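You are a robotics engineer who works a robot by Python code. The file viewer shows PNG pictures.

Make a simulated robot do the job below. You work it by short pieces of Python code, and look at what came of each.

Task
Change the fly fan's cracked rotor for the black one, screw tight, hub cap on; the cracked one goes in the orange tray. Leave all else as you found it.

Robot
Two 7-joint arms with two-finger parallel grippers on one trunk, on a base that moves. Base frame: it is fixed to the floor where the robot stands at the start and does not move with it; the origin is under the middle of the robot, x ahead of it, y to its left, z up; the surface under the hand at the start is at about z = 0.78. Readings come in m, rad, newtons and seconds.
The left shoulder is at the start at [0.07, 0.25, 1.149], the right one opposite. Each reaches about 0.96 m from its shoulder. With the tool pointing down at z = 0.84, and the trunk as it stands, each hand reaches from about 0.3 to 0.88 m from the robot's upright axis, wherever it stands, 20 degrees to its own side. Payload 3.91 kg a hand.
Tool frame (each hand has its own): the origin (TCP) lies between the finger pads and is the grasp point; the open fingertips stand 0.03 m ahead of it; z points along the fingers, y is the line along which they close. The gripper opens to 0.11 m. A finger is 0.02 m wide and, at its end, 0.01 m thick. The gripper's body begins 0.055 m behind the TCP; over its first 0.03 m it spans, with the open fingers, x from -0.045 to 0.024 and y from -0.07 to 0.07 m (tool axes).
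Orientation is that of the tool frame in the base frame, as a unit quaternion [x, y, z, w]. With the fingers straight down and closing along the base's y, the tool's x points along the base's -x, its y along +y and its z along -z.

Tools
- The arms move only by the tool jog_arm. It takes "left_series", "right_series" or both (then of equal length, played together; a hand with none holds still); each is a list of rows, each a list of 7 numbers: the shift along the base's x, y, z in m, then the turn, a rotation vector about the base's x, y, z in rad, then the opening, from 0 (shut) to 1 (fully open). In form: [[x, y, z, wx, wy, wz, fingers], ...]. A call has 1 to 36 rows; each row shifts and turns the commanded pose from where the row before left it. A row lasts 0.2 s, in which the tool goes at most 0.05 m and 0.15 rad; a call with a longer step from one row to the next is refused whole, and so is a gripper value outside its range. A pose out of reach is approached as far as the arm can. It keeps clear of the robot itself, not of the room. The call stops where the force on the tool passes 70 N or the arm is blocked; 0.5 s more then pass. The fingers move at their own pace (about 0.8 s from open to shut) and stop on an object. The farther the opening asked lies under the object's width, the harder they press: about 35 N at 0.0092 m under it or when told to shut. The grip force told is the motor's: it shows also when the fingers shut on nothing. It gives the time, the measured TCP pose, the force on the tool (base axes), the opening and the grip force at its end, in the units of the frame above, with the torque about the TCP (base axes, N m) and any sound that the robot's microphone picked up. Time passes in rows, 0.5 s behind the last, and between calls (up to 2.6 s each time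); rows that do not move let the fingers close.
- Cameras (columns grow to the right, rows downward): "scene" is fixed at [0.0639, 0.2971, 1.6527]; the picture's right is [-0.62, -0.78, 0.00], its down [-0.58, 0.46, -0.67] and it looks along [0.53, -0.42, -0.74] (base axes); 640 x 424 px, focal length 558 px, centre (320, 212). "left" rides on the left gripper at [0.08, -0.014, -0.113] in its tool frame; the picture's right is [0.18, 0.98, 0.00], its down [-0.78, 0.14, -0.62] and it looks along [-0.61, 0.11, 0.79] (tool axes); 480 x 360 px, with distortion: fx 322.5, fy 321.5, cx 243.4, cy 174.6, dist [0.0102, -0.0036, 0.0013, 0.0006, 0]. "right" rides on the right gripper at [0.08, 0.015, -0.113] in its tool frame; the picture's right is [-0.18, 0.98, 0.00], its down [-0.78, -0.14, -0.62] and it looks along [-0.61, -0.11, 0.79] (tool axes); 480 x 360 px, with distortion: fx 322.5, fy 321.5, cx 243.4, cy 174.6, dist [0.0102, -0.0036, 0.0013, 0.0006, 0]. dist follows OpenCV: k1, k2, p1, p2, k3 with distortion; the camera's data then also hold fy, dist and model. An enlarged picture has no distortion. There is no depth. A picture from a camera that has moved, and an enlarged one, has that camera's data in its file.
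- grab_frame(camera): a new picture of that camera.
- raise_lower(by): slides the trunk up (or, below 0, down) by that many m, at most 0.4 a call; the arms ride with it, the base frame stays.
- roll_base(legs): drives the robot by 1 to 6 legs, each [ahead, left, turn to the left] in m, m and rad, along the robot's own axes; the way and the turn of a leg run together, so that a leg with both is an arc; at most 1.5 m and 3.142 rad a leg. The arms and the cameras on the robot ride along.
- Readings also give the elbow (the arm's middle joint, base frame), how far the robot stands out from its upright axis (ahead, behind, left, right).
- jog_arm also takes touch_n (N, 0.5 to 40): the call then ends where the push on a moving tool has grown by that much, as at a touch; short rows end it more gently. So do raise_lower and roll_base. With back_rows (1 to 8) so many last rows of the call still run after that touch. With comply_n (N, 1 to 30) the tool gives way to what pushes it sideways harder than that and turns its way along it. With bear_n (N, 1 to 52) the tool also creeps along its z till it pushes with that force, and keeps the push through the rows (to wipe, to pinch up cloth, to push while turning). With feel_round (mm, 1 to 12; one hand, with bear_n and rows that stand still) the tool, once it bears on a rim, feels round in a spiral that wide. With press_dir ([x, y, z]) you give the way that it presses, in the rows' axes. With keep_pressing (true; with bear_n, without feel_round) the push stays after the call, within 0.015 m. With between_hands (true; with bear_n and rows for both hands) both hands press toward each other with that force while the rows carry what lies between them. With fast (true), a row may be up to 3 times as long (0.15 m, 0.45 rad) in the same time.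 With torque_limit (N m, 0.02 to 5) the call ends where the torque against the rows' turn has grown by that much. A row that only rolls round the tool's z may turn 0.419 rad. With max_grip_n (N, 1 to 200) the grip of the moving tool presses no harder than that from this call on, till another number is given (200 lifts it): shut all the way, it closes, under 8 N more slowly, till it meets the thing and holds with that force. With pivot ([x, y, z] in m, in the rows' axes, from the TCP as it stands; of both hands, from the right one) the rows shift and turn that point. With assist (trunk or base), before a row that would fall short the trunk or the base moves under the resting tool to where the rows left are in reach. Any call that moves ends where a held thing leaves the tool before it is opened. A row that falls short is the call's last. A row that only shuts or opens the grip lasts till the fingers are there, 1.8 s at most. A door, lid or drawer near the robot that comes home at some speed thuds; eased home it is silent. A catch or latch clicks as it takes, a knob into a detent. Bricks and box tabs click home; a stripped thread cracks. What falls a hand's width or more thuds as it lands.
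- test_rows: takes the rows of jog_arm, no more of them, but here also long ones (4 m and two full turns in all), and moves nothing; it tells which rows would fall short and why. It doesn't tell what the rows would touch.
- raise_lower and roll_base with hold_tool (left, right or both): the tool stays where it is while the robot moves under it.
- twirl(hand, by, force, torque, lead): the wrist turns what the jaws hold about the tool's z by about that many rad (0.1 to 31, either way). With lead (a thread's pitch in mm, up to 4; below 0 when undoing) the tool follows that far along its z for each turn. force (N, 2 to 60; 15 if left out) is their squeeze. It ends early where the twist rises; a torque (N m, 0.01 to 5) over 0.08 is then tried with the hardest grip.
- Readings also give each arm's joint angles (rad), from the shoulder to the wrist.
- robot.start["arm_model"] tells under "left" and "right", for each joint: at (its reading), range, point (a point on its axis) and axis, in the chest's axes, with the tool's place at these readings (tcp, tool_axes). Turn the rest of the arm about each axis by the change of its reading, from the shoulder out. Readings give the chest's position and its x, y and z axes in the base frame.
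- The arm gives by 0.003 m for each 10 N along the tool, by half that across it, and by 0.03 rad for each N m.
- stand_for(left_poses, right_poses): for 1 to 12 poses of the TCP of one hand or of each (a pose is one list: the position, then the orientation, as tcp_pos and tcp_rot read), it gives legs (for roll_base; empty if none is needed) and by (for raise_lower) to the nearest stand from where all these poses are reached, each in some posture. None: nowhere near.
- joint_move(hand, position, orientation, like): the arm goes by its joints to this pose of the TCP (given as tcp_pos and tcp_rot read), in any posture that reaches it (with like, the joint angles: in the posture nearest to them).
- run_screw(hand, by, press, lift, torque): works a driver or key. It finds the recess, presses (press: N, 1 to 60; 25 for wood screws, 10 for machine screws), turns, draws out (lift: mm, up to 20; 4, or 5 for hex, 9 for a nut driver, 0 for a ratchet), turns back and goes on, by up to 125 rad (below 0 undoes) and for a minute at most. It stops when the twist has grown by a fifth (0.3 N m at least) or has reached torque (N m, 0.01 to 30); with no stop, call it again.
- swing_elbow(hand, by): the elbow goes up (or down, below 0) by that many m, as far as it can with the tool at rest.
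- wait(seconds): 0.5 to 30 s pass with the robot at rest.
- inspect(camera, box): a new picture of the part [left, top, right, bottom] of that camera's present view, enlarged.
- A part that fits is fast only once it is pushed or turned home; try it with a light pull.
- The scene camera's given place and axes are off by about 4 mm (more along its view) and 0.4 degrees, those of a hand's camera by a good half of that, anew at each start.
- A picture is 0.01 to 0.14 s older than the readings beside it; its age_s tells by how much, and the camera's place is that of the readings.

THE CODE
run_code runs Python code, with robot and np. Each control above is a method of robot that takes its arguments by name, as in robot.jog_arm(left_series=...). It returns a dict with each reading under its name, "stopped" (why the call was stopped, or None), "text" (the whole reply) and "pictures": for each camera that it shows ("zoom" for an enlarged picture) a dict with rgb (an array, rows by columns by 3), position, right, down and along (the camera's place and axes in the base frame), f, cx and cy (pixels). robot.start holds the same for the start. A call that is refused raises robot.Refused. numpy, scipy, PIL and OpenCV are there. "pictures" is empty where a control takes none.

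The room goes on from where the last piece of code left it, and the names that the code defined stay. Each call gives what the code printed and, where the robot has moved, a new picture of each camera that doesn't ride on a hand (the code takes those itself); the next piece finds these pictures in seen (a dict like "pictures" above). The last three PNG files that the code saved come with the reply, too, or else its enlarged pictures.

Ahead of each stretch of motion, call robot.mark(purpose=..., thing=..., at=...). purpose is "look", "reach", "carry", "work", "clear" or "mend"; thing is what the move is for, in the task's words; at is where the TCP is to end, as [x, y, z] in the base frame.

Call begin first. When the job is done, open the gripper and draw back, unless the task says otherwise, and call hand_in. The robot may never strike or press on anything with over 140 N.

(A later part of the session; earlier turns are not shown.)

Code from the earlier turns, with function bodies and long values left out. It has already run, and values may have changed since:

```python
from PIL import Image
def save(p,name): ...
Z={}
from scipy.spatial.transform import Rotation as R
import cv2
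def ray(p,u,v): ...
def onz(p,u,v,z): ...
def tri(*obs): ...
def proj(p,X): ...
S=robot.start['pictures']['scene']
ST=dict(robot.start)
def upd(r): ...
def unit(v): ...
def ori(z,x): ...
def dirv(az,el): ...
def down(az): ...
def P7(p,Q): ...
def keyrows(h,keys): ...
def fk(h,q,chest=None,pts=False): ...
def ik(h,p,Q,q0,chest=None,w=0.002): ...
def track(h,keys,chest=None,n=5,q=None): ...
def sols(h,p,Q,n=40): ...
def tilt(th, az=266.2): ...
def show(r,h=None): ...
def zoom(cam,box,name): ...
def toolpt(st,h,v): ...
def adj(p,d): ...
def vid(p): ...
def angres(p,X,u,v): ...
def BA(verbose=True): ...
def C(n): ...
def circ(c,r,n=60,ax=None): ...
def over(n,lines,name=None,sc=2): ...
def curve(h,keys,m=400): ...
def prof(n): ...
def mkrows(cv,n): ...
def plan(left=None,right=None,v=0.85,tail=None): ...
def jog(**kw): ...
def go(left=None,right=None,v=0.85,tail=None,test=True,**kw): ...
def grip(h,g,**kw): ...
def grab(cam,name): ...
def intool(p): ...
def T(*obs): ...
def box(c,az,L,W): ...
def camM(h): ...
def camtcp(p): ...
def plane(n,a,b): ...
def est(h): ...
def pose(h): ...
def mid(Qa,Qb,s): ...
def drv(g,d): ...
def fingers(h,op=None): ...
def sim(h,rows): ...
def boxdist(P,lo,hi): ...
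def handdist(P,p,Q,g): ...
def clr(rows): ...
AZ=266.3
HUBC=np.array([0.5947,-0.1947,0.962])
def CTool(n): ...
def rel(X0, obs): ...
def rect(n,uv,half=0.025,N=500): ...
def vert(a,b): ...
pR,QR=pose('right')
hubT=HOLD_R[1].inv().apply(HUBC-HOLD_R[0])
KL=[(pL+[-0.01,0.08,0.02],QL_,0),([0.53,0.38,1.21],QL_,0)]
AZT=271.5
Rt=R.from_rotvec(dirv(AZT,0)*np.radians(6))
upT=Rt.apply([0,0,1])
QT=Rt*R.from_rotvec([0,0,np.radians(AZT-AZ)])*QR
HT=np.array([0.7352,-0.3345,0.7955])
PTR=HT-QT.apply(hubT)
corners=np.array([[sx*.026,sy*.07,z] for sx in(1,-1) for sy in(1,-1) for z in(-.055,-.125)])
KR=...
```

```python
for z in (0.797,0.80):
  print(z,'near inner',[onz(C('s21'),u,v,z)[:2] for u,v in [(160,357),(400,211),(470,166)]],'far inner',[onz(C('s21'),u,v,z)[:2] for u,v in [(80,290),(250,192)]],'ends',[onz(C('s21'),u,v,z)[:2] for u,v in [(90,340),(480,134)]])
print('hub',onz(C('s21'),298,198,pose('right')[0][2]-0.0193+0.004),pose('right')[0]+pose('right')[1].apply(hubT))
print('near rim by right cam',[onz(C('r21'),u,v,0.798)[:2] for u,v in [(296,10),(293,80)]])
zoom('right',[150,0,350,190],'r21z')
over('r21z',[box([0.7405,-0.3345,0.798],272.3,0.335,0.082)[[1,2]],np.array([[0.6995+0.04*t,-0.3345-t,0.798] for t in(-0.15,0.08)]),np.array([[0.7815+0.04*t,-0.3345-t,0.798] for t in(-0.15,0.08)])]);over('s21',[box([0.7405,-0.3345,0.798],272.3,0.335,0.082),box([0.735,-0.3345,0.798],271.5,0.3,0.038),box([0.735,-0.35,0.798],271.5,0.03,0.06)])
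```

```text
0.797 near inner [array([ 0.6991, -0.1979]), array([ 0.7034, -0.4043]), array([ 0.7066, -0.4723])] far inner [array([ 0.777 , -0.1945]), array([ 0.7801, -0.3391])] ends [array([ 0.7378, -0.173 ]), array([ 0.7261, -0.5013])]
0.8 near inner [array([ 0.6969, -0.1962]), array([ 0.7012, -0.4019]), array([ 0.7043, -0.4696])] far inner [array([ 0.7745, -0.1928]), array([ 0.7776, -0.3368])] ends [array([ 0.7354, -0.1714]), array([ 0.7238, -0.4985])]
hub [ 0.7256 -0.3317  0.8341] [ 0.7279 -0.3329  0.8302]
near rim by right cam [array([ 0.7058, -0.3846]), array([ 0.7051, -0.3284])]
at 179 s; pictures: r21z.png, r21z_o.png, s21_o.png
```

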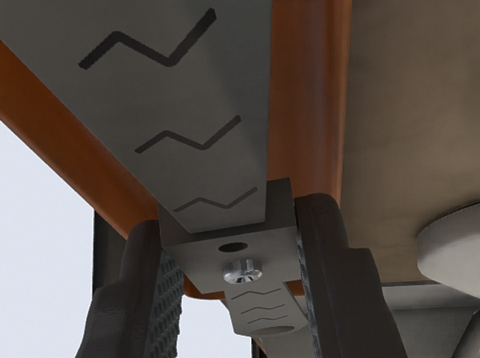

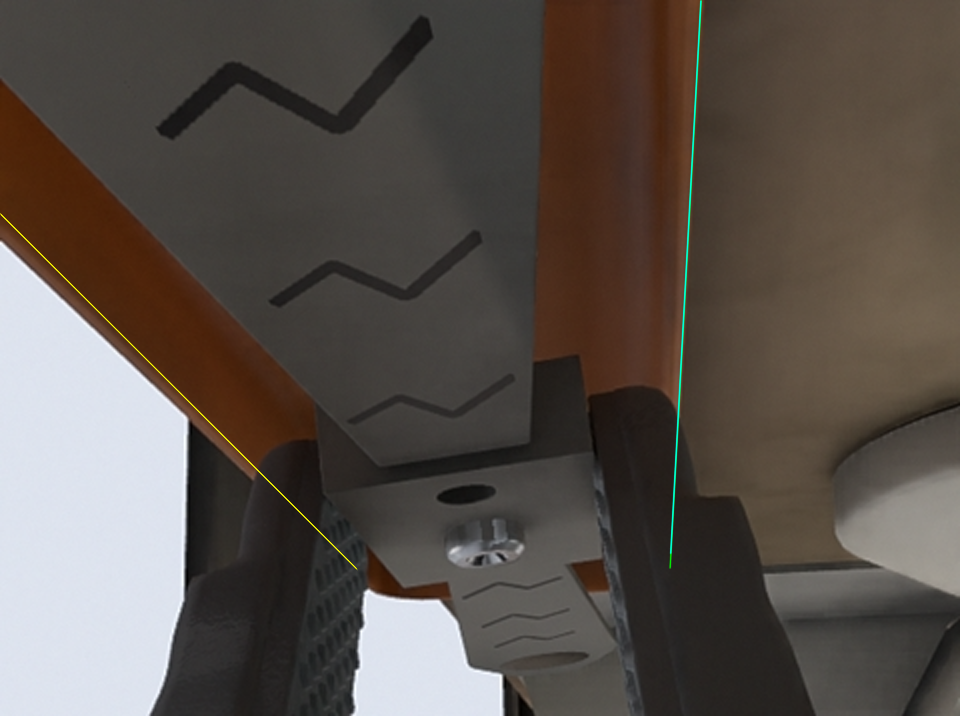

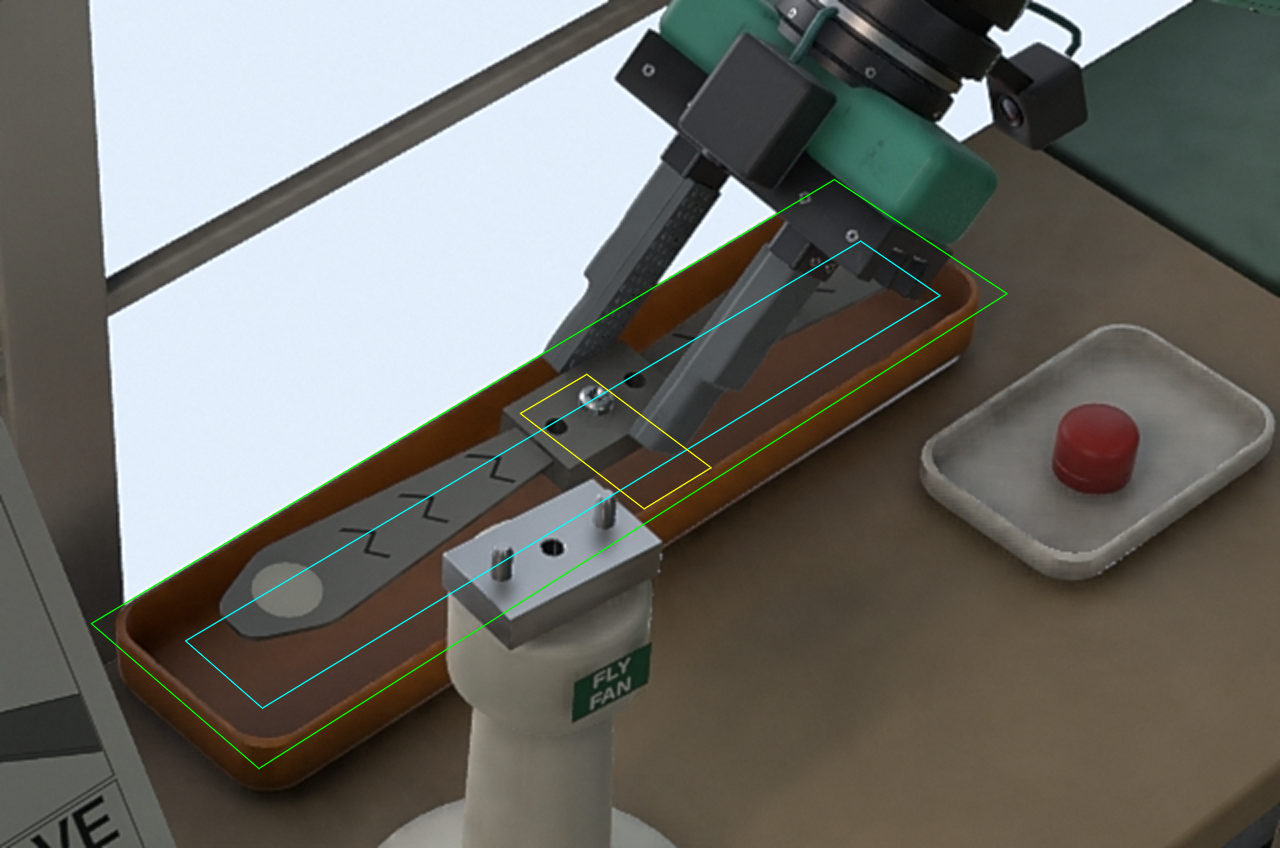

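```python
p,Q=pose('right');d1=PTR+0.016*upT-p
rows=[[*(d1/4),0,0,0,0]]*4+[[*(-0.004*upT),0,0,0,0]]*2+[[*(-0.0015*upT),0,0,0,0]]*8
r=jog(right_series=rows,touch_n=3);show(r,'right');print(pose('right')[0]-PTR)
zoom('right',[150,40,350,190],'r22z');zoom('scene',[275,100,455,225],'s22');
```

```text
stopped: stopped in row 14 (right hand): the force on the tool changed by as much as was asked; the commanded pose now lies on the row's line, as far along as the tool got clock 182.6
  right [0.7334, -0.3604, 0.816] [0.68, -0.638, -0.224, -0.283] F [-0.7, 0.1, 0.2] M [0.03, 0.02, 0.03] open 0.0315 grip 34.7 
    q [1.286, 0.75, -1.571, 0.859, 2.313, -1.227, -1.772] elb [0.3642, -0.5074, 1.0613]
   right joints allow a turn about the tool's z of [4.887, -1.222]
   stopped in row 14 (right hand) the force on the tool changed by as much as was asked; the commanded pose now lies on the row's line, as far along as the tool got
[ 0.0001 -0.0009  0.0005]
at 183 s; pictures: scene, r22z.png, s22.png
```

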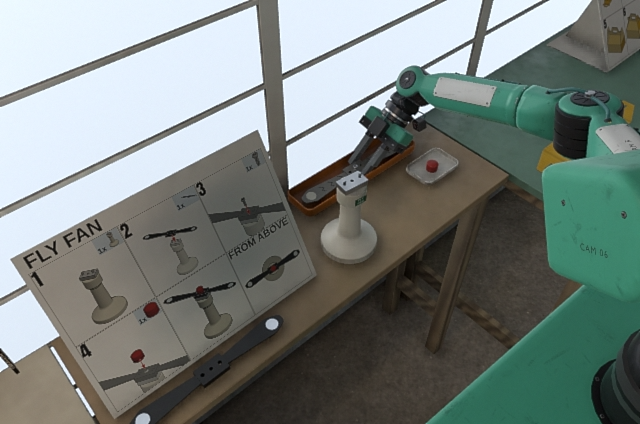

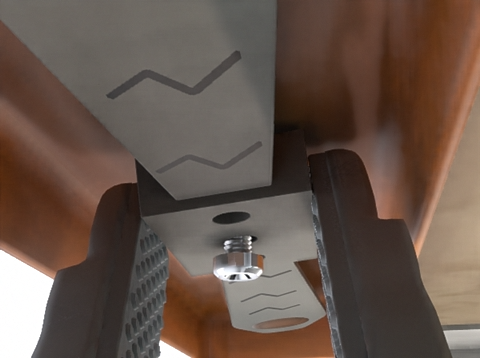

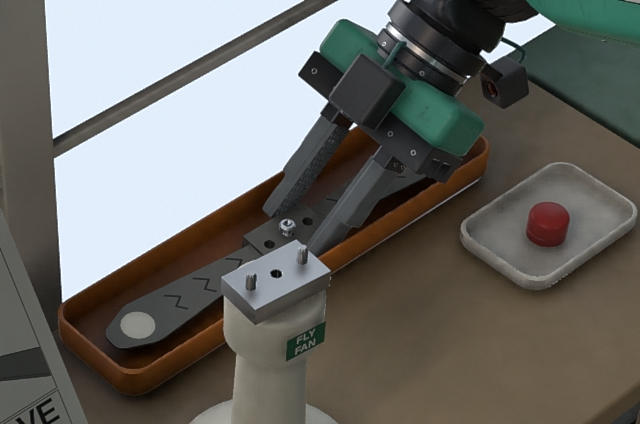

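```python
zoom('scene',[160,335,266,405],'blk2')
hs=[onz(C('blk'),u,v,0.7915) for u,v in [(277,257),(307,235),(336,213)]];print(hs)
dots=[onz(C('blk'),515,82,0.79),onz(C('blk'),73,407,0.79)];print(dots,np.degrees(np.arctan2(*(dots[0]-dots[1])[1::-1]))%360)
BH=np.mean(hs,0);AZB=272.9;QB=down(AZB);PB=np.r_[BH[:2],0.8118]
robot.mark(purpose='clear',thing='cracked rotor',at=(PTR+0.05*upT).tolist())
r=jog(right_series=[[0,0,0,0,0,0,0.35]])
zoom('right',[150,40,350,190],'r23z')
p,Q=pose('right')
KR=[(p+0.045*upT+[0,-0.005,0],Q,.35),([0.66,-0.32,1.0],mid(Q,QB,0.45),.42),([0.56,-0.15,1.035],mid(Q,QB,0.85),.45),(PB+[0,-0.03,0.11],QB,.45),(PB+[0,0,0.035],QB,.45)]
robot.mark(purpose='reach',thing='black rotor',at=PB.tolist())
r=go(right=KR)
grab('right','r24');zoom('right',[170,20,330,160],'r24z');zoom('scene',[300,145,406,215],'s24');
```

```text
[array([0.5222, 0.1843, 0.7915]), array([0.523 , 0.1671, 0.7915]), array([0.5242, 0.15  , 0.7915])]
[array([0.5302, 0.039 , 0.79  ]), array([0.5175, 0.2941, 0.79  ])] 272.8632280451853
stopped: None clock 188.8
  right [0.5222, 0.1666, 0.8464] [0.726, -0.688, -0.001, -0.002] F [-0.2, -0.1, 0.5] M [0.0, 0.0, 0.02] open 0.0486 grip 0.0 
    q [1.613, -0.12, -1.909, 1.379, 1.677, -1.236, -0.15] elb [0.4629, -0.1846, 1.1567]
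   right joints allow a turn about the tool's z of [3.142, -2.793]
at 189 s; pictures: scene, r24.png, r24z.png, s24.png
```

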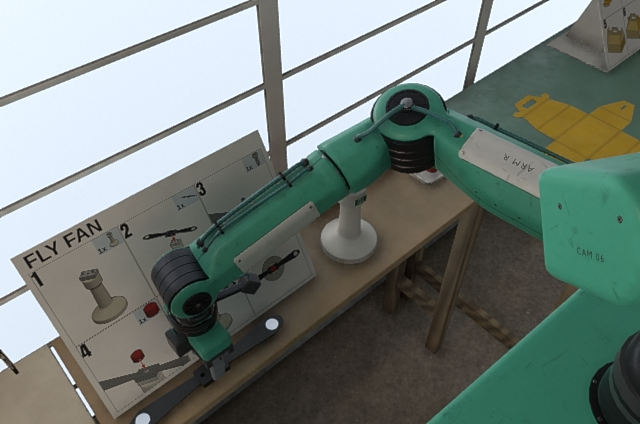

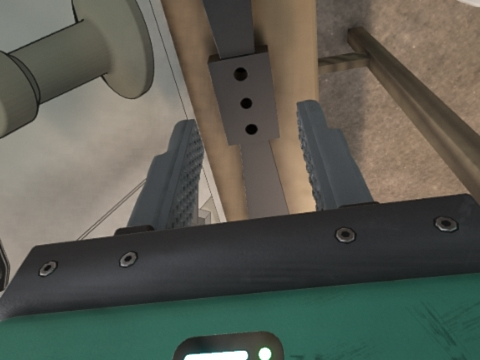

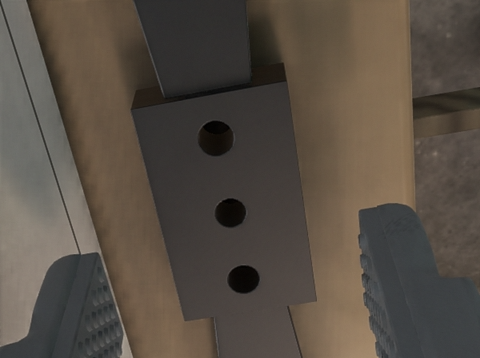

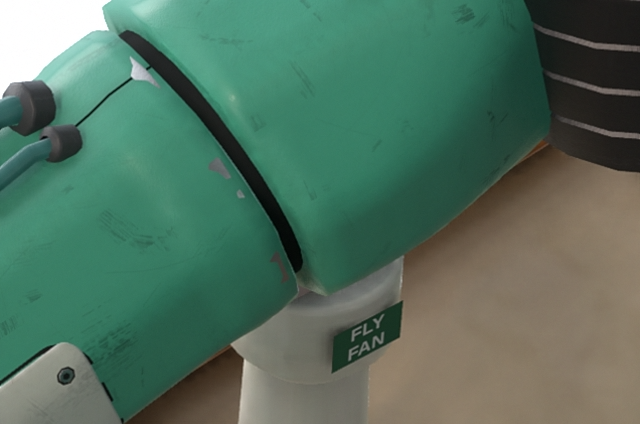

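```python
uvs=[(216,138),(230.5,212.5),(243.5,279)]
print([T(('r24z',*a_),('blk',*b_)) for a_,b_ in zip(uvs,[(336,213),(307,235),(277,257)])])
hr=[onz(C('r24z'),*uv,0.7915) for uv in uvs];print(hr,np.linalg.norm(hr[0]-hr[2]))
c=CTool('r24z');p,Q=pose('right');ht=[onz(c,*uv,p[2]-0.7915) for uv in uvs];print(ht)
dd=Q.apply([ht[1][0],ht[1][1],0]);print(dd)
tgt=np.r_[(p+dd)[:2],0.8118]
r=go(right=[(tgt,QB,.4)],v=0.35)
print(pose('right')[0],tgt)
r=jog(right_series=[[0]*7,[0]*7]);show(r,'right')
zoom('right',[190,85,310,185],'r25z');
```

```text
[(array([0.5246, 0.1498, 0.7904]), [0.0001, 0.0001]), (array([0.5237, 0.1669, 0.7901]), [0.0, 0.0]), (array([0.5229, 0.1841, 0.7901]), [0.0001, 0.0001])]
[array([0.5245, 0.1493, 0.7915]), array([0.5236, 0.1662, 0.7915]), array([0.5227, 0.1832, 0.7915])] 0.03393884355496535
[array([0.0188, 0.    , 0.0557]), array([ 0.0019, -0.    ,  0.0557]), array([-0.0149, -0.    ,  0.0557])]
[ 0.0001 -0.0019 -0.    ]
stopped: None clock 190.6
  right [0.5231, 0.1653, 0.8121] [0.726, -0.687, 0.002, -0.001] F [0.4, -0.1, 0.5] M [0.03, 0.03, 0.03] open 0.0453 grip 0.1 
    q [1.557, -0.131, -1.941, 1.349, 1.634, -1.208, -0.154] elb [0.4649, -0.179, 1.1331]
   right joints allow a turn about the tool's z of [3.142, -2.793]
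[0.5235 0.1657 0.8119] [0.523  0.1651 0.8118]
stopped: None clock 191.7
  right [0.5232, 0.1648, 0.812] [0.726, -0.687, 0.002, 0.0] F [0.7, 0.4, 0.1] M [0.03, -0.02, 0.01] open 0.0311 grip 35.3 
    q [1.557, -0.131, -1.939, 1.349, 1.634, -1.211, -0.154] elb [0.4649, -0.179, 1.1331]
   left_mean force [0.11, 0.33, -0.58]
   right_mean force [-0.01, 0.06, 0.49]
   right joints allow a turn about the tool's z of [3.142, -2.793]
at 192 s; pictures: scene, r25z.png
```

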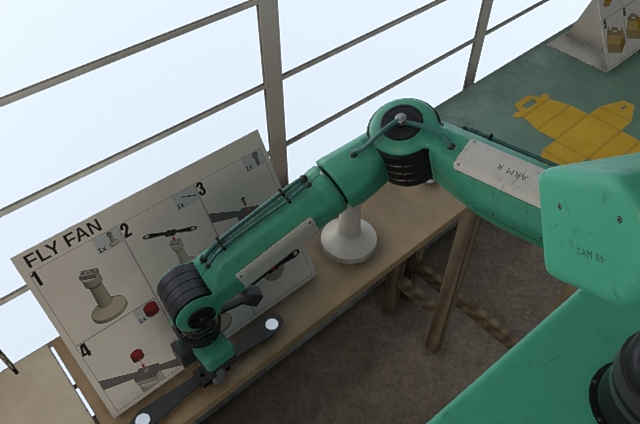

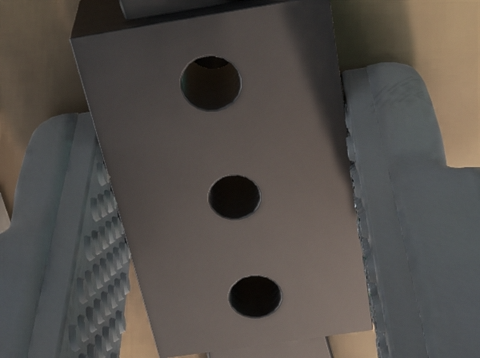

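```python
c=CTool('r25z');uvs=[(211,83.5),(233.5,197),(254,296)]
for z in (0.020,0.0215,0.023):
    ht=[onz(c,*uv,z) for uv in uvs];print(ht,np.linalg.norm(ht[0]-ht[2]))
bT=onz(c,*uvs[1],0.0213)
print('plate hole',onz(C('s21h'),315,215.5,0.950),'pins',onz(C('s21h'),269,219,0.960),onz(C('s21h'),362,171,0.960))
print('plate corners',[onz(C('s21h'),u,v,0.950) for u,v in [(218,222),(350,156),(412,211),(277,281)]])
QF=down(AZ);PF=HUBC-QF.apply(bT);print(PF)
p,Q=pose('right')
robot.mark(purpose='carry',thing='black rotor',at=PF.tolist())
r=go(right=[(p+[0,-0.003,0.05],Q,0),([0.535,0.06,1.0],mid(Q,QF,0.4),0),(PF+[-0.005,0.04,0.045],QF,0),(PF+[0,0,0.016],QF,0)])
print(pose('right')[0]-PF)
zoom('right',[180,60,320,185],'r26z');zoom('scene',[300,140,406,210],'s26');
```

```text
[array([0.0167, 0.0006, 0.02  ]), array([-0.    ,  0.0005,  0.02  ]), array([-0.0167,  0.0005,  0.02  ])] 0.03335343641932247
[array([0.0159, 0.0005, 0.0215]), array([-0.0009,  0.0003,  0.0215]), array([-0.0178,  0.0003,  0.0215])] 0.03373820156362246
[array([0.0152, 0.0003, 0.023 ]), array([-0.0019,  0.0002,  0.023 ]), array([-0.0189,  0.0002,  0.023 ])] 0.03412296670792242
plate hole [ 0.5948 -0.1949  0.95  ] pins [ 0.5946 -0.1766  0.96  ] [ 0.5928 -0.211   0.96  ]
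plate corners [array([ 0.6107, -0.1708,  0.95  ]), array([ 0.6076, -0.2199,  0.95  ]), array([ 0.5783, -0.2186,  0.95  ]), array([ 0.5811, -0.1686,  0.95  ])]
[ 0.595  -0.1955  0.9833]
stopped: None clock 195.3
  right [0.5948, -0.1958, 0.9978] [-0.682, 0.732, 0.001, 0.0] F [0.3, 0.0, -1.1] M [0.01, 0.01, -0.04] open 0.0311 grip 35.3 
    q [1.852, 0.709, -1.838, 1.751, 1.763, -1.452, -0.501] elb [0.3759, -0.4958, 1.2286]
   right joints allow a turn about the tool's z of [3.665, -2.443]
[-0.0004 -0.0004  0.0147]
at 195 s; pictures: scene, r26z.png, s26.png
```

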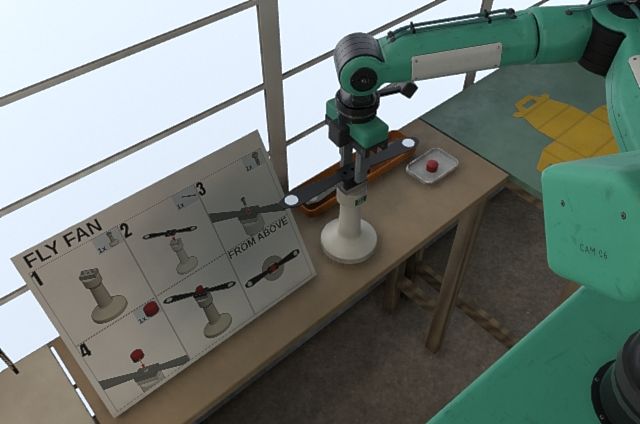

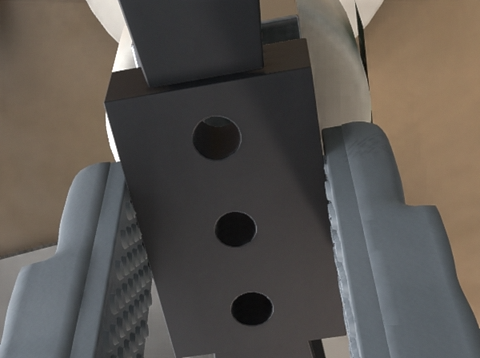

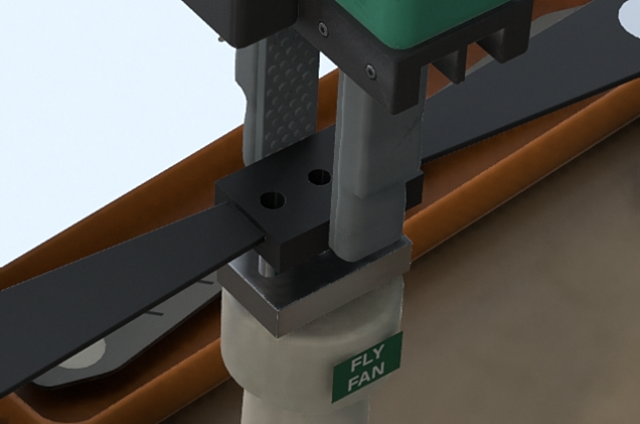

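```python
print('black holes',T(('r26z',251.5,308.5),('s26',272,200)),T(('r26z',235.5,229),('s26',319,177)))
print('by scene at z',[onz(C('s26'),u,v,0.9767) for u,v in [(272,200),(319,177)]])
print('old rotor holes by scene',[onz(C('s18'),u,v,0.962) for u,v in [(270.5,241.5),(363,195.5)]])
print('plate bottom corner',onz(C('r26z'),298,17,0.940),onz(C('r5z'),288,81,0.940),onz(C('r1hub'),299,35,0.940))
print('black holes right cam',[onz(C('r26z'),u,v,0.9767) for u,v in [(217,137.5),(235.5,229),(251.5,308.5)]])
dots=[onz(C('S'),292,200.3,0.976),onz(C('S'),408,143.3,0.976)];print(np.degrees(np.arctan2(*(dots[1]-dots[0])[1::-1]))%360)
zoom('scene',[320,160,380,200],'s26b')
pins=[HUBC+s*0.017*dirv(AZ,0) for s in(1,-1)]
over('s26b',[circ([*q[:2],z],0.003) for q in pins[1:] for z in (0.95,0.96,0.9767)]+[box([*HUBC[:2],0.95],AZ,0.05,0.03),box([*HUBC[:2],0.9767],AZ,0.052,0.032)])
```

```text
black holes (array([ 0.5956, -0.1786,  0.9773]), [0.0006, 0.0006]) (array([ 0.5943, -0.1954,  0.9774]), [0.0006, 0.0006])
by scene at z [array([ 0.5968, -0.1789,  0.9767]), array([ 0.5956, -0.1958,  0.9767])]
old rotor holes by scene [array([ 0.5952, -0.1776,  0.962 ]), array([ 0.5929, -0.2114,  0.962 ])]
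plate bottom corner [ 0.5771 -0.2144  0.94  ] [ 0.5764 -0.2168  0.94  ] [ 0.5783 -0.2187  0.94  ]
black holes right cam [array([ 0.5926, -0.2123,  0.9767]), array([ 0.5939, -0.1953,  0.9767]), array([ 0.5952, -0.1785,  0.9767])]
266.0740325983754
at 195 s; pictures: s26b.png, s26b_o.png
```

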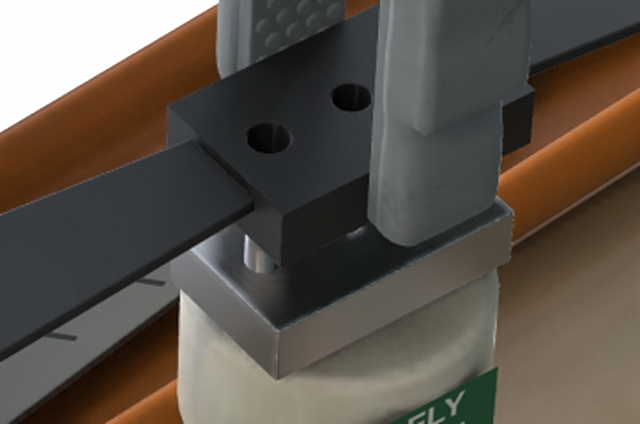

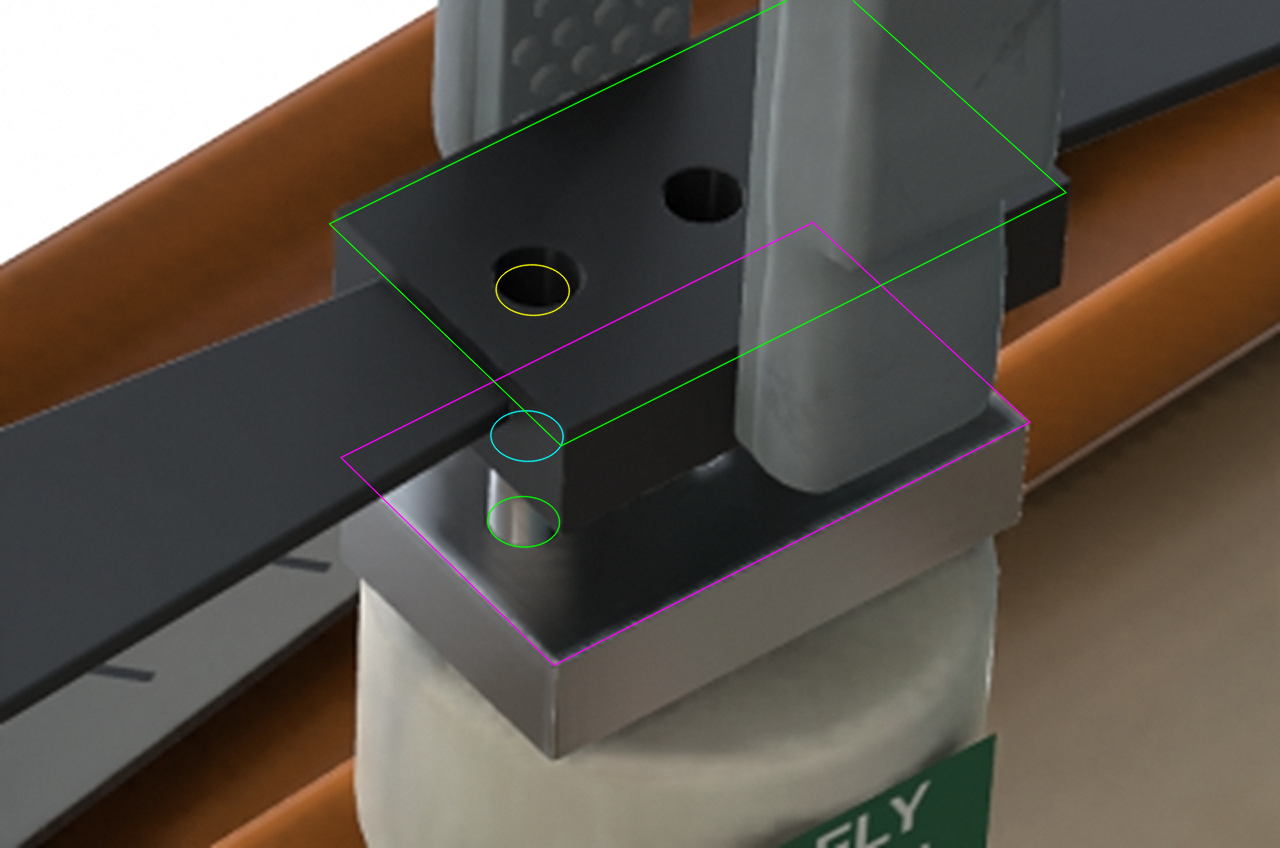

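```python
r=jog(right_series=[[0,0.0005,-0.002,0,0,0,0]]+[[0,0,-0.002,0,0,0,0]]*5+[[0,0,-0.0015,0,0,0,0]]*5,touch_n=7);show(r,'right');print(pose('right')[0]-PF)
zoom('right',[180,60,320,185],'r27z');zoom('scene',[320,160,380,200],'s27');
```

```text
stopped: stopped in row 11 (right hand): the force on the tool changed by as much as was asked; the commanded pose now lies on the row's line, as far along as the tool got clock 198.2
  right [0.5955, -0.1953, 0.9838] [-0.682, 0.731, 0.001, 0.0] F [-1.1, 0.0, 0.2] M [-0.02, -0.01, 0.05] open 0.0311 grip 34.4 
    q [1.826, 0.709, -1.841, 1.751, 1.74, -1.435, -0.497] elb [0.3766, -0.4934, 1.2218]
   right joints allow a turn about the tool's z of [3.491, -2.443]
   stopped in row 11 (right hand) the force on the tool changed by as much as was asked; the commanded pose now lies on the row's line, as far along as the tool got
[0.0004 0.0002 0.0006]
at 198 s; pictures: scene, r27z.png, s27.png
```

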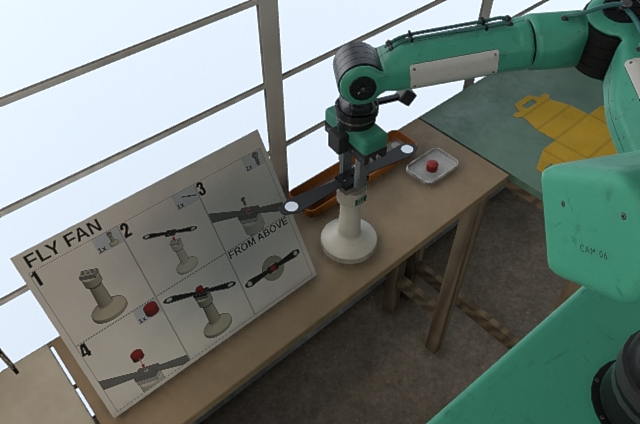

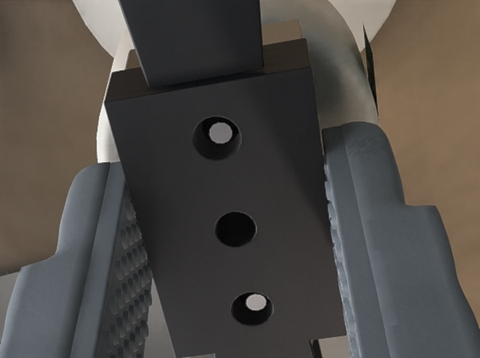

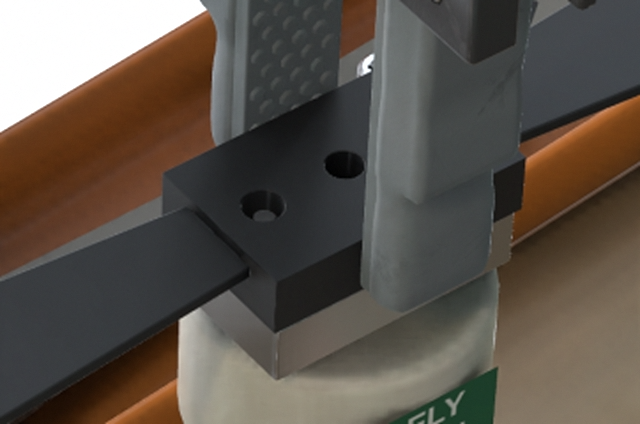

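```python
robot.mark(purpose='clear',thing='black rotor',at=(PF+[0,0,0.035]).tolist())
r=jog(right_series=[[-0.0005,0,0,0,0,0,0.0],[0,0,0,0,0,0,0.38]])
zoom('right',[180,60,320,185],'r28z')
p,Q=pose('right');QS=down(205);SP=np.array([0.7355,-0.3355,0.804])
robot.mark(purpose='reach',thing='screw',at=[0.7355,-0.3355,0.829])
r=go(right=[(p+[0,0,0.035],Q,.38),([0.69,-0.29,1.01],mid(Q,QS,0.75),.25),(SP+[-0.003,0,0.13],QS,.22),(SP+[0,0,0.045],QS,.22)])
grab('right','r29');zoom('right',[195,65,295,160],'r29z');zoom('scene',[300,140,406,210],'s29');
```

```text
stopped: None clock 202.2
  right [0.7329, -0.3349, 0.851] [-0.217, 0.976, 0.0, -0.001] F [0.4, 0.4, 0.1] M [-0.02, 0.0, 0.0] open 0.0232 grip 0.3 
    q [1.597, 0.641, -1.934, 1.124, 1.745, -1.265, 0.016] elb [0.4, -0.4702, 1.1477]
   right joints allow a turn about the tool's z of [2.967, -2.967]
at 202 s; pictures: scene, r29.png, r29z.png, s29.png
```

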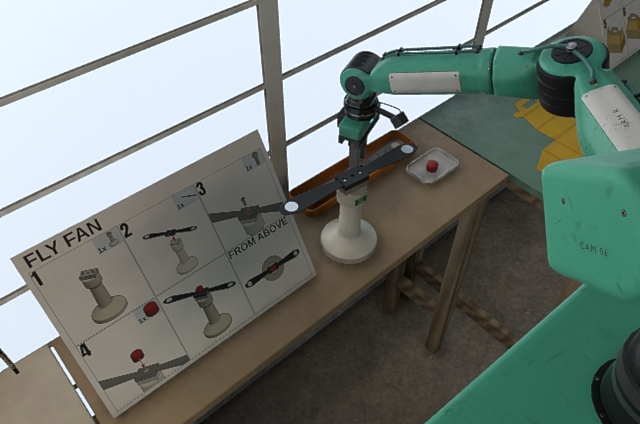

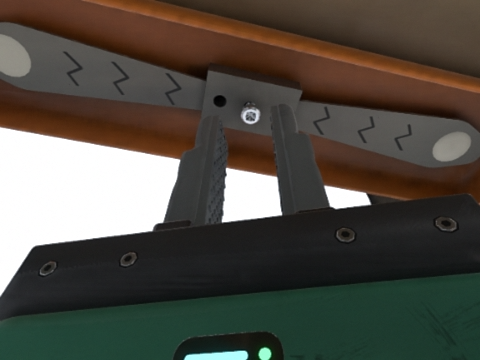

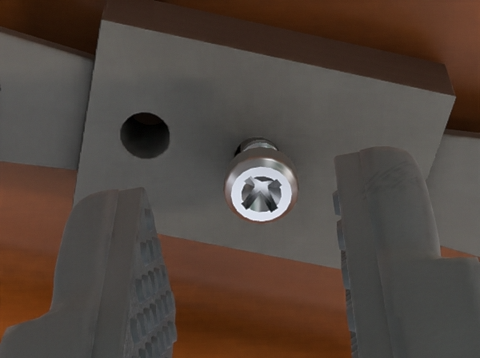

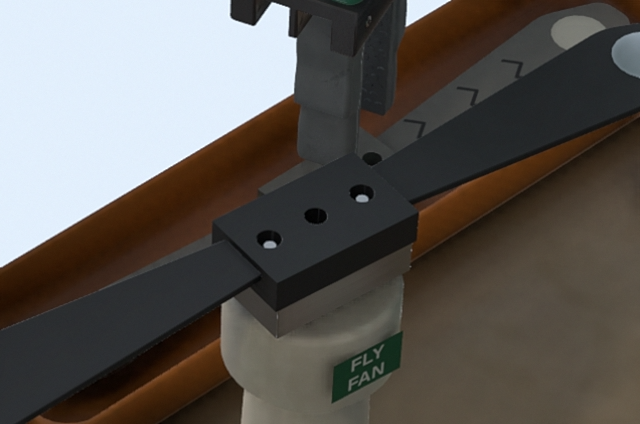

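```python
c=CTool('r29z');p,Q=pose('right');print(p)
for z in (0.055,0.057,0.059):
    a1,a2,h1=[onz(c,*uv,z) for uv in [(102,19),(456,96),(145.5,135)]];u_=unit(a2-a1)
    print(z,np.linalg.norm(a1-a2),'centre from hole',h1+0.017*u_,'from corners',(a1+a2)/2+0.016*np.cross([0,0,1],u_),'head',onz(c,261,194,z-0.010))
print(T(('r29z',145.5,135),('s29',371,159)))
print('black holes by scene',[onz(C('s29'),u,v,0.962) for u,v in [(269,239.5),(315.5,216),(361.5,193.5)]])
```

```text
[ 0.7334 -0.3354  0.8508]
0.055 0.051251050314372035 centre from hole [-0.0004  0.0016  0.055 ] from corners [-0.0006  0.0013  0.055 ] head [-0.0011  0.0018  0.045 ]
0.057 0.05187217062102224 centre from hole [-0.0013  0.0012  0.057 ] from corners [-0.0014  0.0012  0.057 ] head [-0.0021  0.0016  0.047 ]
0.059 0.052493290927672465 centre from hole [-0.0022  0.0009  0.059 ] from corners [-0.0022  0.0011  0.059 ] head [-0.0032  0.0014  0.049 ]
(array([ 0.7353, -0.3512,  0.7929]), [0.0003, 0.0003])
black holes by scene [array([ 0.5961, -0.1778,  0.962 ]), array([ 0.5951, -0.1948,  0.962 ]), array([ 0.5939, -0.2116,  0.962 ])]
at 202 s; pictures: none, as the robot has not moved
```

```python
HUBC=np.array([0.595,-0.1948,0.962])
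d=Q.apply([-0.0019,0.0015,0.0228])
r=jog(right_series=[[d[0]*.6,d[1]*.6,d[2]*.35,0,0,0,.2],[d[0]*.4,d[1]*.4,d[2]*.4,0,0,0,.18],[0,0,d[2]*.25,0,0,0,.18]]);show(r,'right')
zoom('right',[195,85,295,180],'r30z')
def overT(n,lines,name=None,sc=2):
    p=CTool(n);im=cv2.resize(np.ascontiguousarray(p['rgb']),None,fx=sc,fy=sc,interpolation=cv2.INTER_CUBIC)
    for i,L in enumerate(lines):
        pts=np.array([(proj(p,X)+.5)*sc-.5 for X in L]);cv2.polylines(im,[np.round(pts*16).astype(np.int32)],False,[(0,255,0),(0,255,255),(255,255,0),(255,0,255)][i%4],1,cv2.LINE_AA,4)
    Image.fromarray(im).save((name or n+'_o')+'.png')
def fingT(h): w=ST[h+'_opening']/2;return [np.array([[.01,s*w,-.03],[.01,s*w,.03],[-.01,s*w,.03],[-.01,s*w,-.03]]) for s in(1,-1)]
overT('r30z',[circ([0,0,0.0247],0.004),circ([0,0,0.0287],0.0055)]+fingT('right'))
```

```text
stopped: None clock 203.3
  right [0.7346, -0.3331, 0.8276] [-0.217, 0.976, 0.0, -0.001] F [0.0, 0.3, 0.1] M [0.01, -0.02, 0.04] open 0.0199 grip 0.1 
    q [1.557, 0.623, -1.927, 1.094, 1.731, -1.239, 0.009] elb [0.4044, -0.4687, 1.1378]
   right joints allow a turn about the tool's z of [2.967, -2.967]
at 203 s; pictures: scene, r30z.png, r30z_o.png
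```

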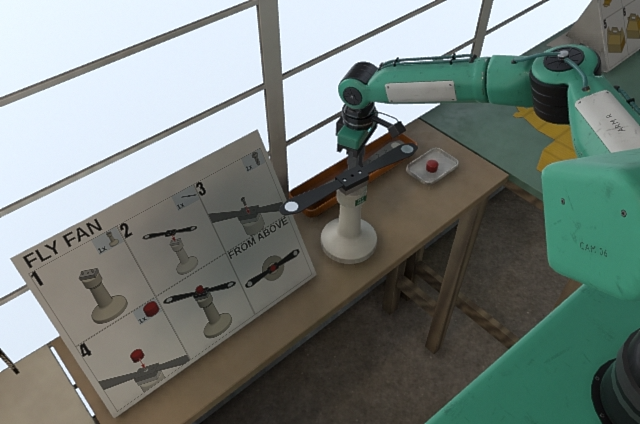

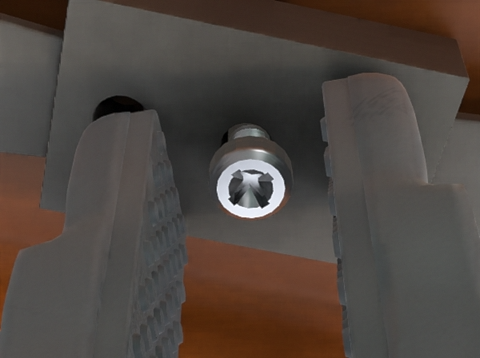

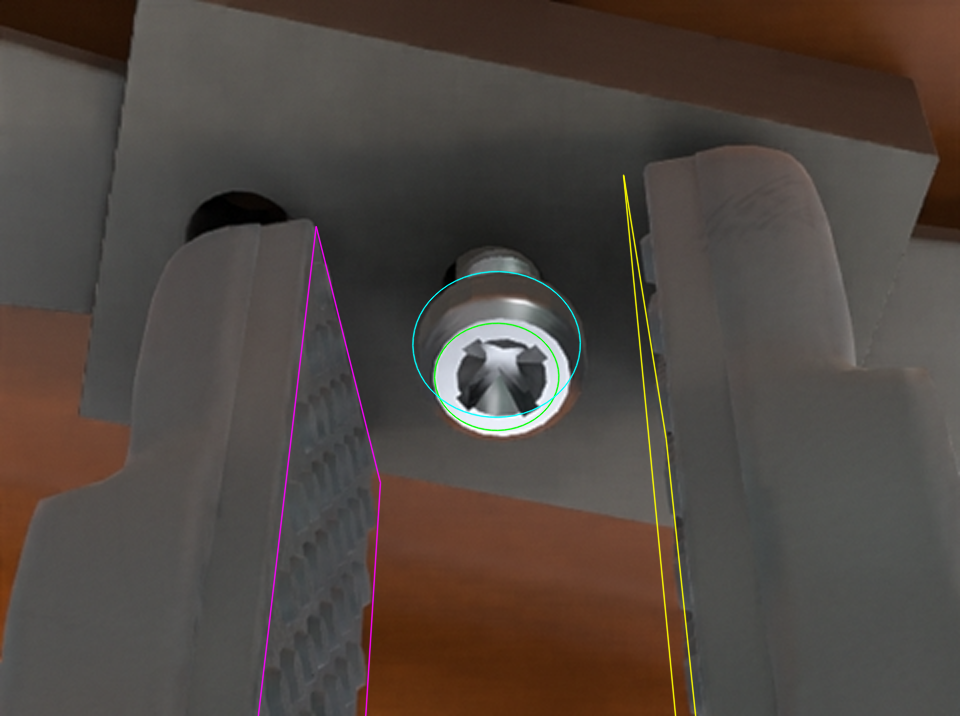

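```python
r=jog(right_series=[[0]*7],max_grip_n=15);show(r,'right')
zoom('right',[195,85,295,180],'r31z')
robot.mark(purpose='carry',thing='screw',at=[*HUBC[:2],0.996])
r=jog(right_series=[[0,0,d,0,0,0,0] for d in (0.003,0.006,0.01,0.014)]);show(r,'right')
zoom('right',[195,85,295,180],'r32z');grab('right','r32');
overT('r32z',[circ([0,0,0.0247],0.004),circ([0,0,0.0287],0.0055),circ([0,0,0.0467],0.0025)])
```

```text
stopped: None clock 204.3
  right [0.7343, -0.333, 0.8275] [-0.217, 0.976, 0.0, -0.002] F [0.1, 1.0, 0.1] M [0.01, -0.03, 0.0] open 0.0099 grip 19.3 
    q [1.557, 0.621, -1.927, 1.093, 1.733, -1.243, 0.009] elb [0.4044, -0.4687, 1.1378]
   left_mean force [0.1, 0.05, -0.7]
   right_mean force [0.06, 0.1, -0.01]
   right joints allow a turn about the tool's z of [2.967, -2.967]
stopped: None clock 205.6
  right [0.7333, -0.3341, 0.8596] [-0.218, 0.976, 0.0, -0.002] F [0.5, 0.2, -0.6] M [-0.03, -0.01, 0.02] open 0.0099 grip 19.6 
    q [1.599, 0.641, -1.908, 1.126, 1.731, -1.292, 0.019] elb [0.4019, -0.4733, 1.1498]
   right joints allow a turn about the tool's z of [2.967, -2.967]
at 206 s; pictures: scene, r32z.png, r32.png, r32z_o.png
```

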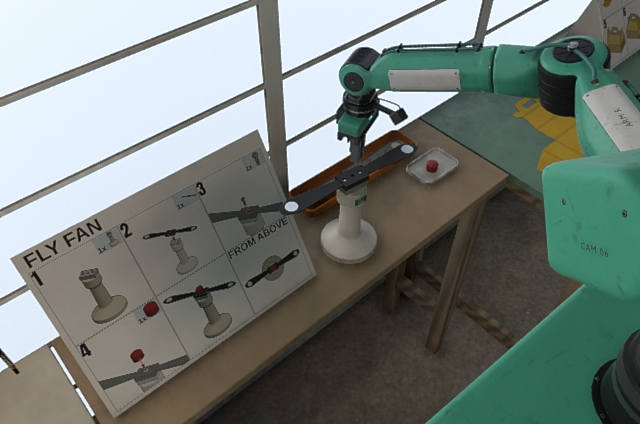

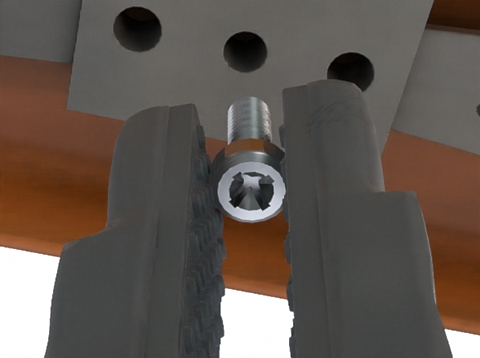

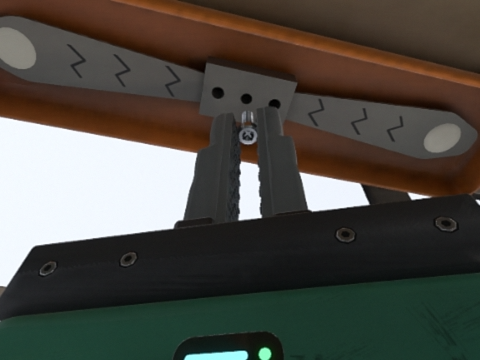

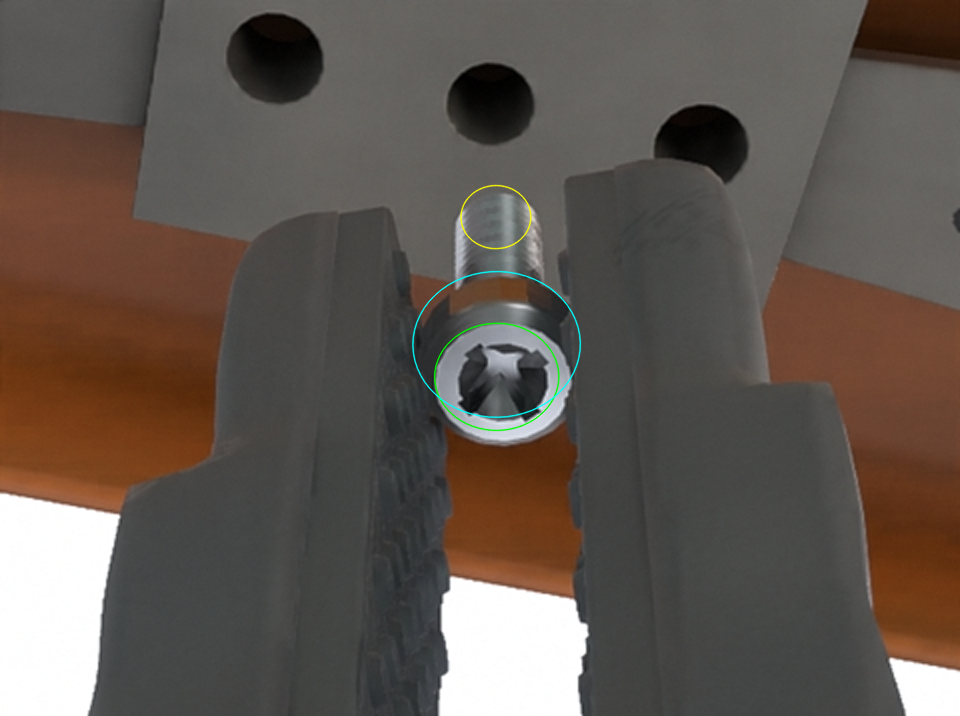

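```python
p,Q=pose('right');sT=np.array([-0.0005,0.0003,0.046]);QF=down(AZ);PS=HUBC-QF.apply(sT)
r=go(right=[([0.722,-0.325,0.99],mid(Q,QF,0.35),0),(PS+[0.02,-0.02,0.03],mid(Q,QF,0.95),0),(PS+[0,0,0.004],QF,0)],v=0.75)
print(pose('right')[0]-PS)
zoom('right',[200,75,290,165],'r33z');zoom('scene',[320,155,380,195],'s33');
```

```text
stopped: None clock 208.5
  right [0.5978, -0.1943, 1.0117] [-0.684, 0.73, 0.005, -0.001] F [0.5, -0.4, -0.2] M [0.0, 0.02, 0.02] open 0.0099 grip 19.2 
    q [1.859, 0.703, -1.815, 1.731, 1.784, -1.48, -0.515] elb [0.3779, -0.4969, 1.2325]
   right joints allow a turn about the tool's z of [3.665, -2.443]
[0.0022 0.0004 0.0044]
at 209 s; pictures: scene, r33z.png, s33.png
```

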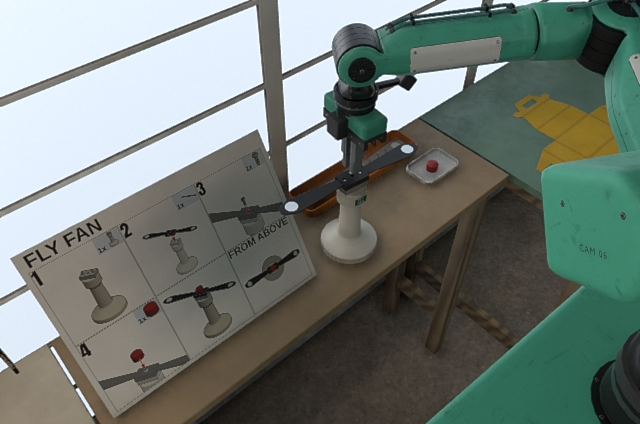

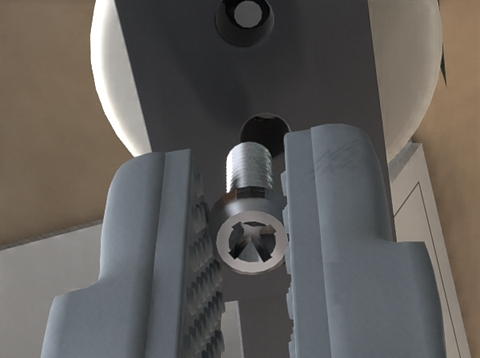

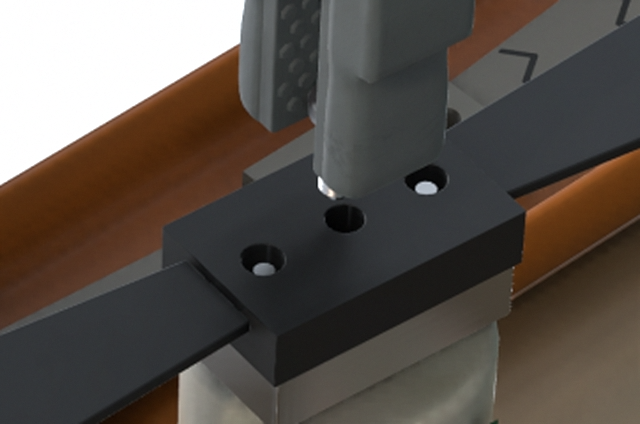

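```python
c=CTool('r33z');p,Q=pose('right');zt=p[2]-0.962
hT=onz(c,265.5,136.5,zt);tT=onz(c,248.5,160,0.046);print(zt,hT,tT,onz(c,252,241.5,0.0243),onz(c,244,21,zt))
rv=(QF*Q.inv()).as_rotvec();print(rv)
d=Q.apply(hT)-QF.apply(tT);print(d)
r=jog(right_series=[[d[0],d[1],-0.0022,*rv,0]]);show(r,'right')
zoom('right',[200,75,290,165],'r34z');zoom('scene',[320,155,380,195],'s34');
overT('r34z',[circ([tT[0],tT[1],pose('right')[0][2]-0.962],0.0033)])
```

```text
0.050350630105661986 [0.0004 0.0025 0.0504] [-0.0005  0.      0.046 ] [-0.0002  0.0004  0.0243] [0.017  0.0026 0.0504]
[-0.0046 -0.008   0.0002]
[-0.003  -0.0005 -0.0043]
stopped: None clock 209.1
  right [0.5944, -0.1955, 1.0091] [-0.684, 0.729, -0.002, 0.002] F [-0.8, 0.6, 0.7] M [-0.03, 0.0, -0.04] open 0.0099 grip 19.9 
    q [1.859, 0.712, -1.819, 1.752, 1.766, -1.471, -0.501] elb [0.3747, -0.4963, 1.2339]
   right joints allow a turn about the tool's z of [3.665, -2.443]
at 209 s; pictures: scene, r34z.png, s34.png, r34z_o.png
```

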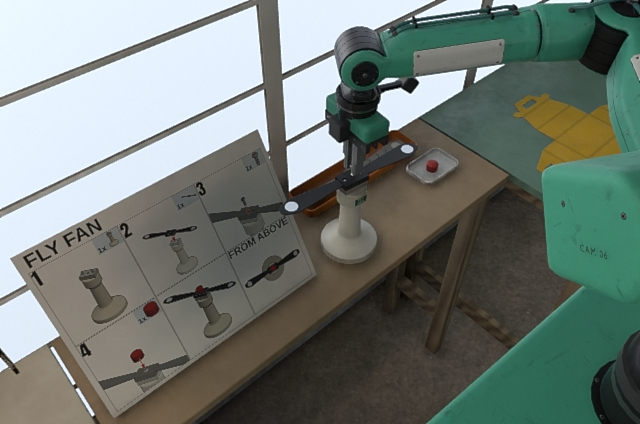

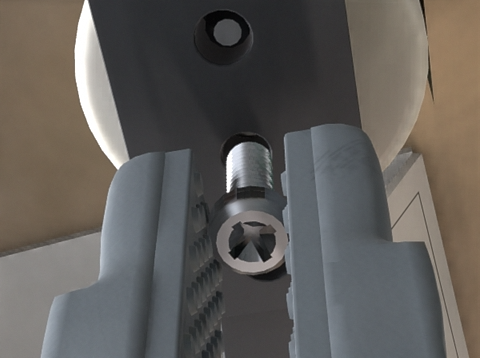

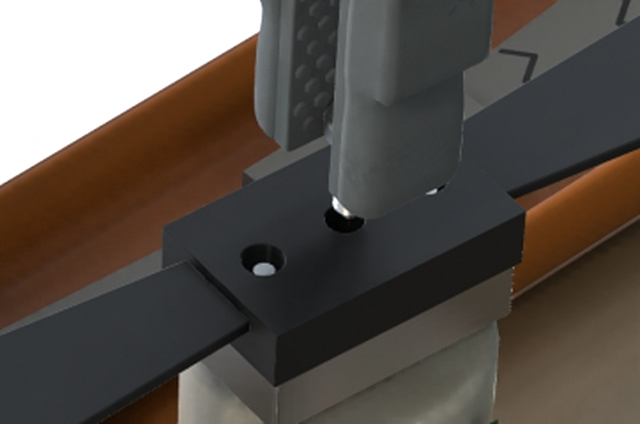

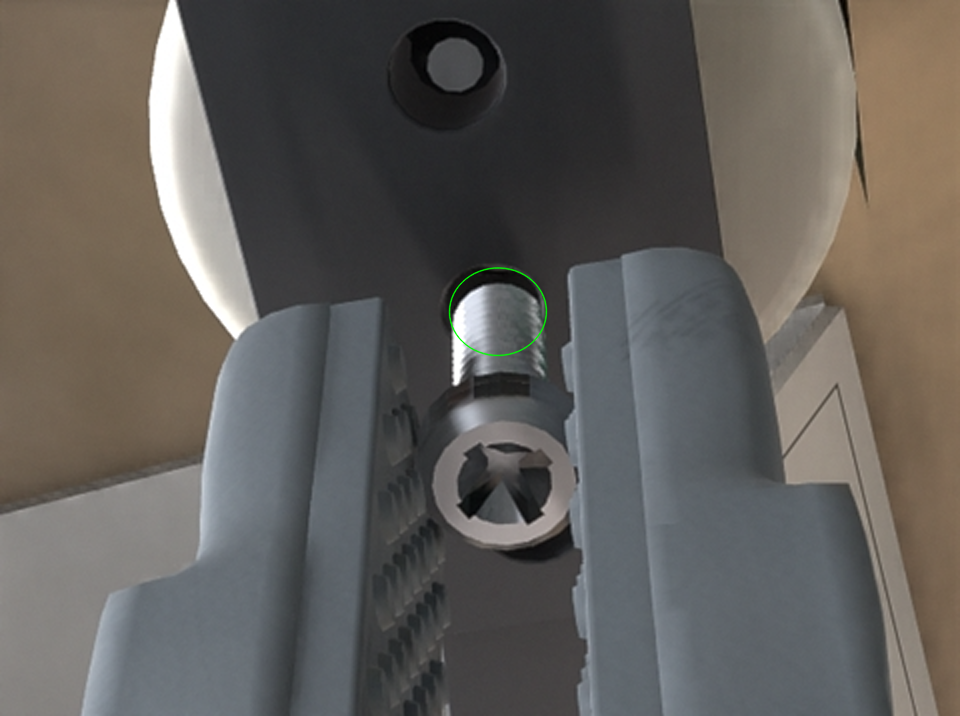

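```python
r=jog(right_series=[[0.0002,0,-0.0015,0,0,0,0]]+[[0,0,-0.002,0,0,0,0]]*5+[[0,0,-0.0012,0,0,0,0]]*4,touch_n=3);show(r,'right');print(pose('right')[0]-PS)
zoom('right',[200,75,290,165],'r35z');zoom('scene',[320,155,380,195],'s35');
```

```text
stopped: stopped in row 10 (right hand): the force on the tool changed by as much as was asked; the commanded pose now lies on the row's line, as far along as the tool got clock 211.7
  right [0.5951, -0.1936, 0.9955] [-0.684, 0.73, -0.002, 0.001] F [-2.6, 0.6, -0.2] M [0.05, 0.06, -0.01] open 0.0099 grip 19.9 
    q [1.834, 0.71, -1.824, 1.752, 1.747, -1.454, -0.499] elb [0.3755, -0.497, 1.224]
   right joints allow a turn about the tool's z of [3.491, -2.443]
   stopped in row 10 (right hand) the force on the tool changed by as much as was asked; the commanded pose now lies on the row's line, as far along as the tool got
[-0.0006  0.0007 -0.0126]
at 212 s; pictures: scene, r35z.png, s35.png
```

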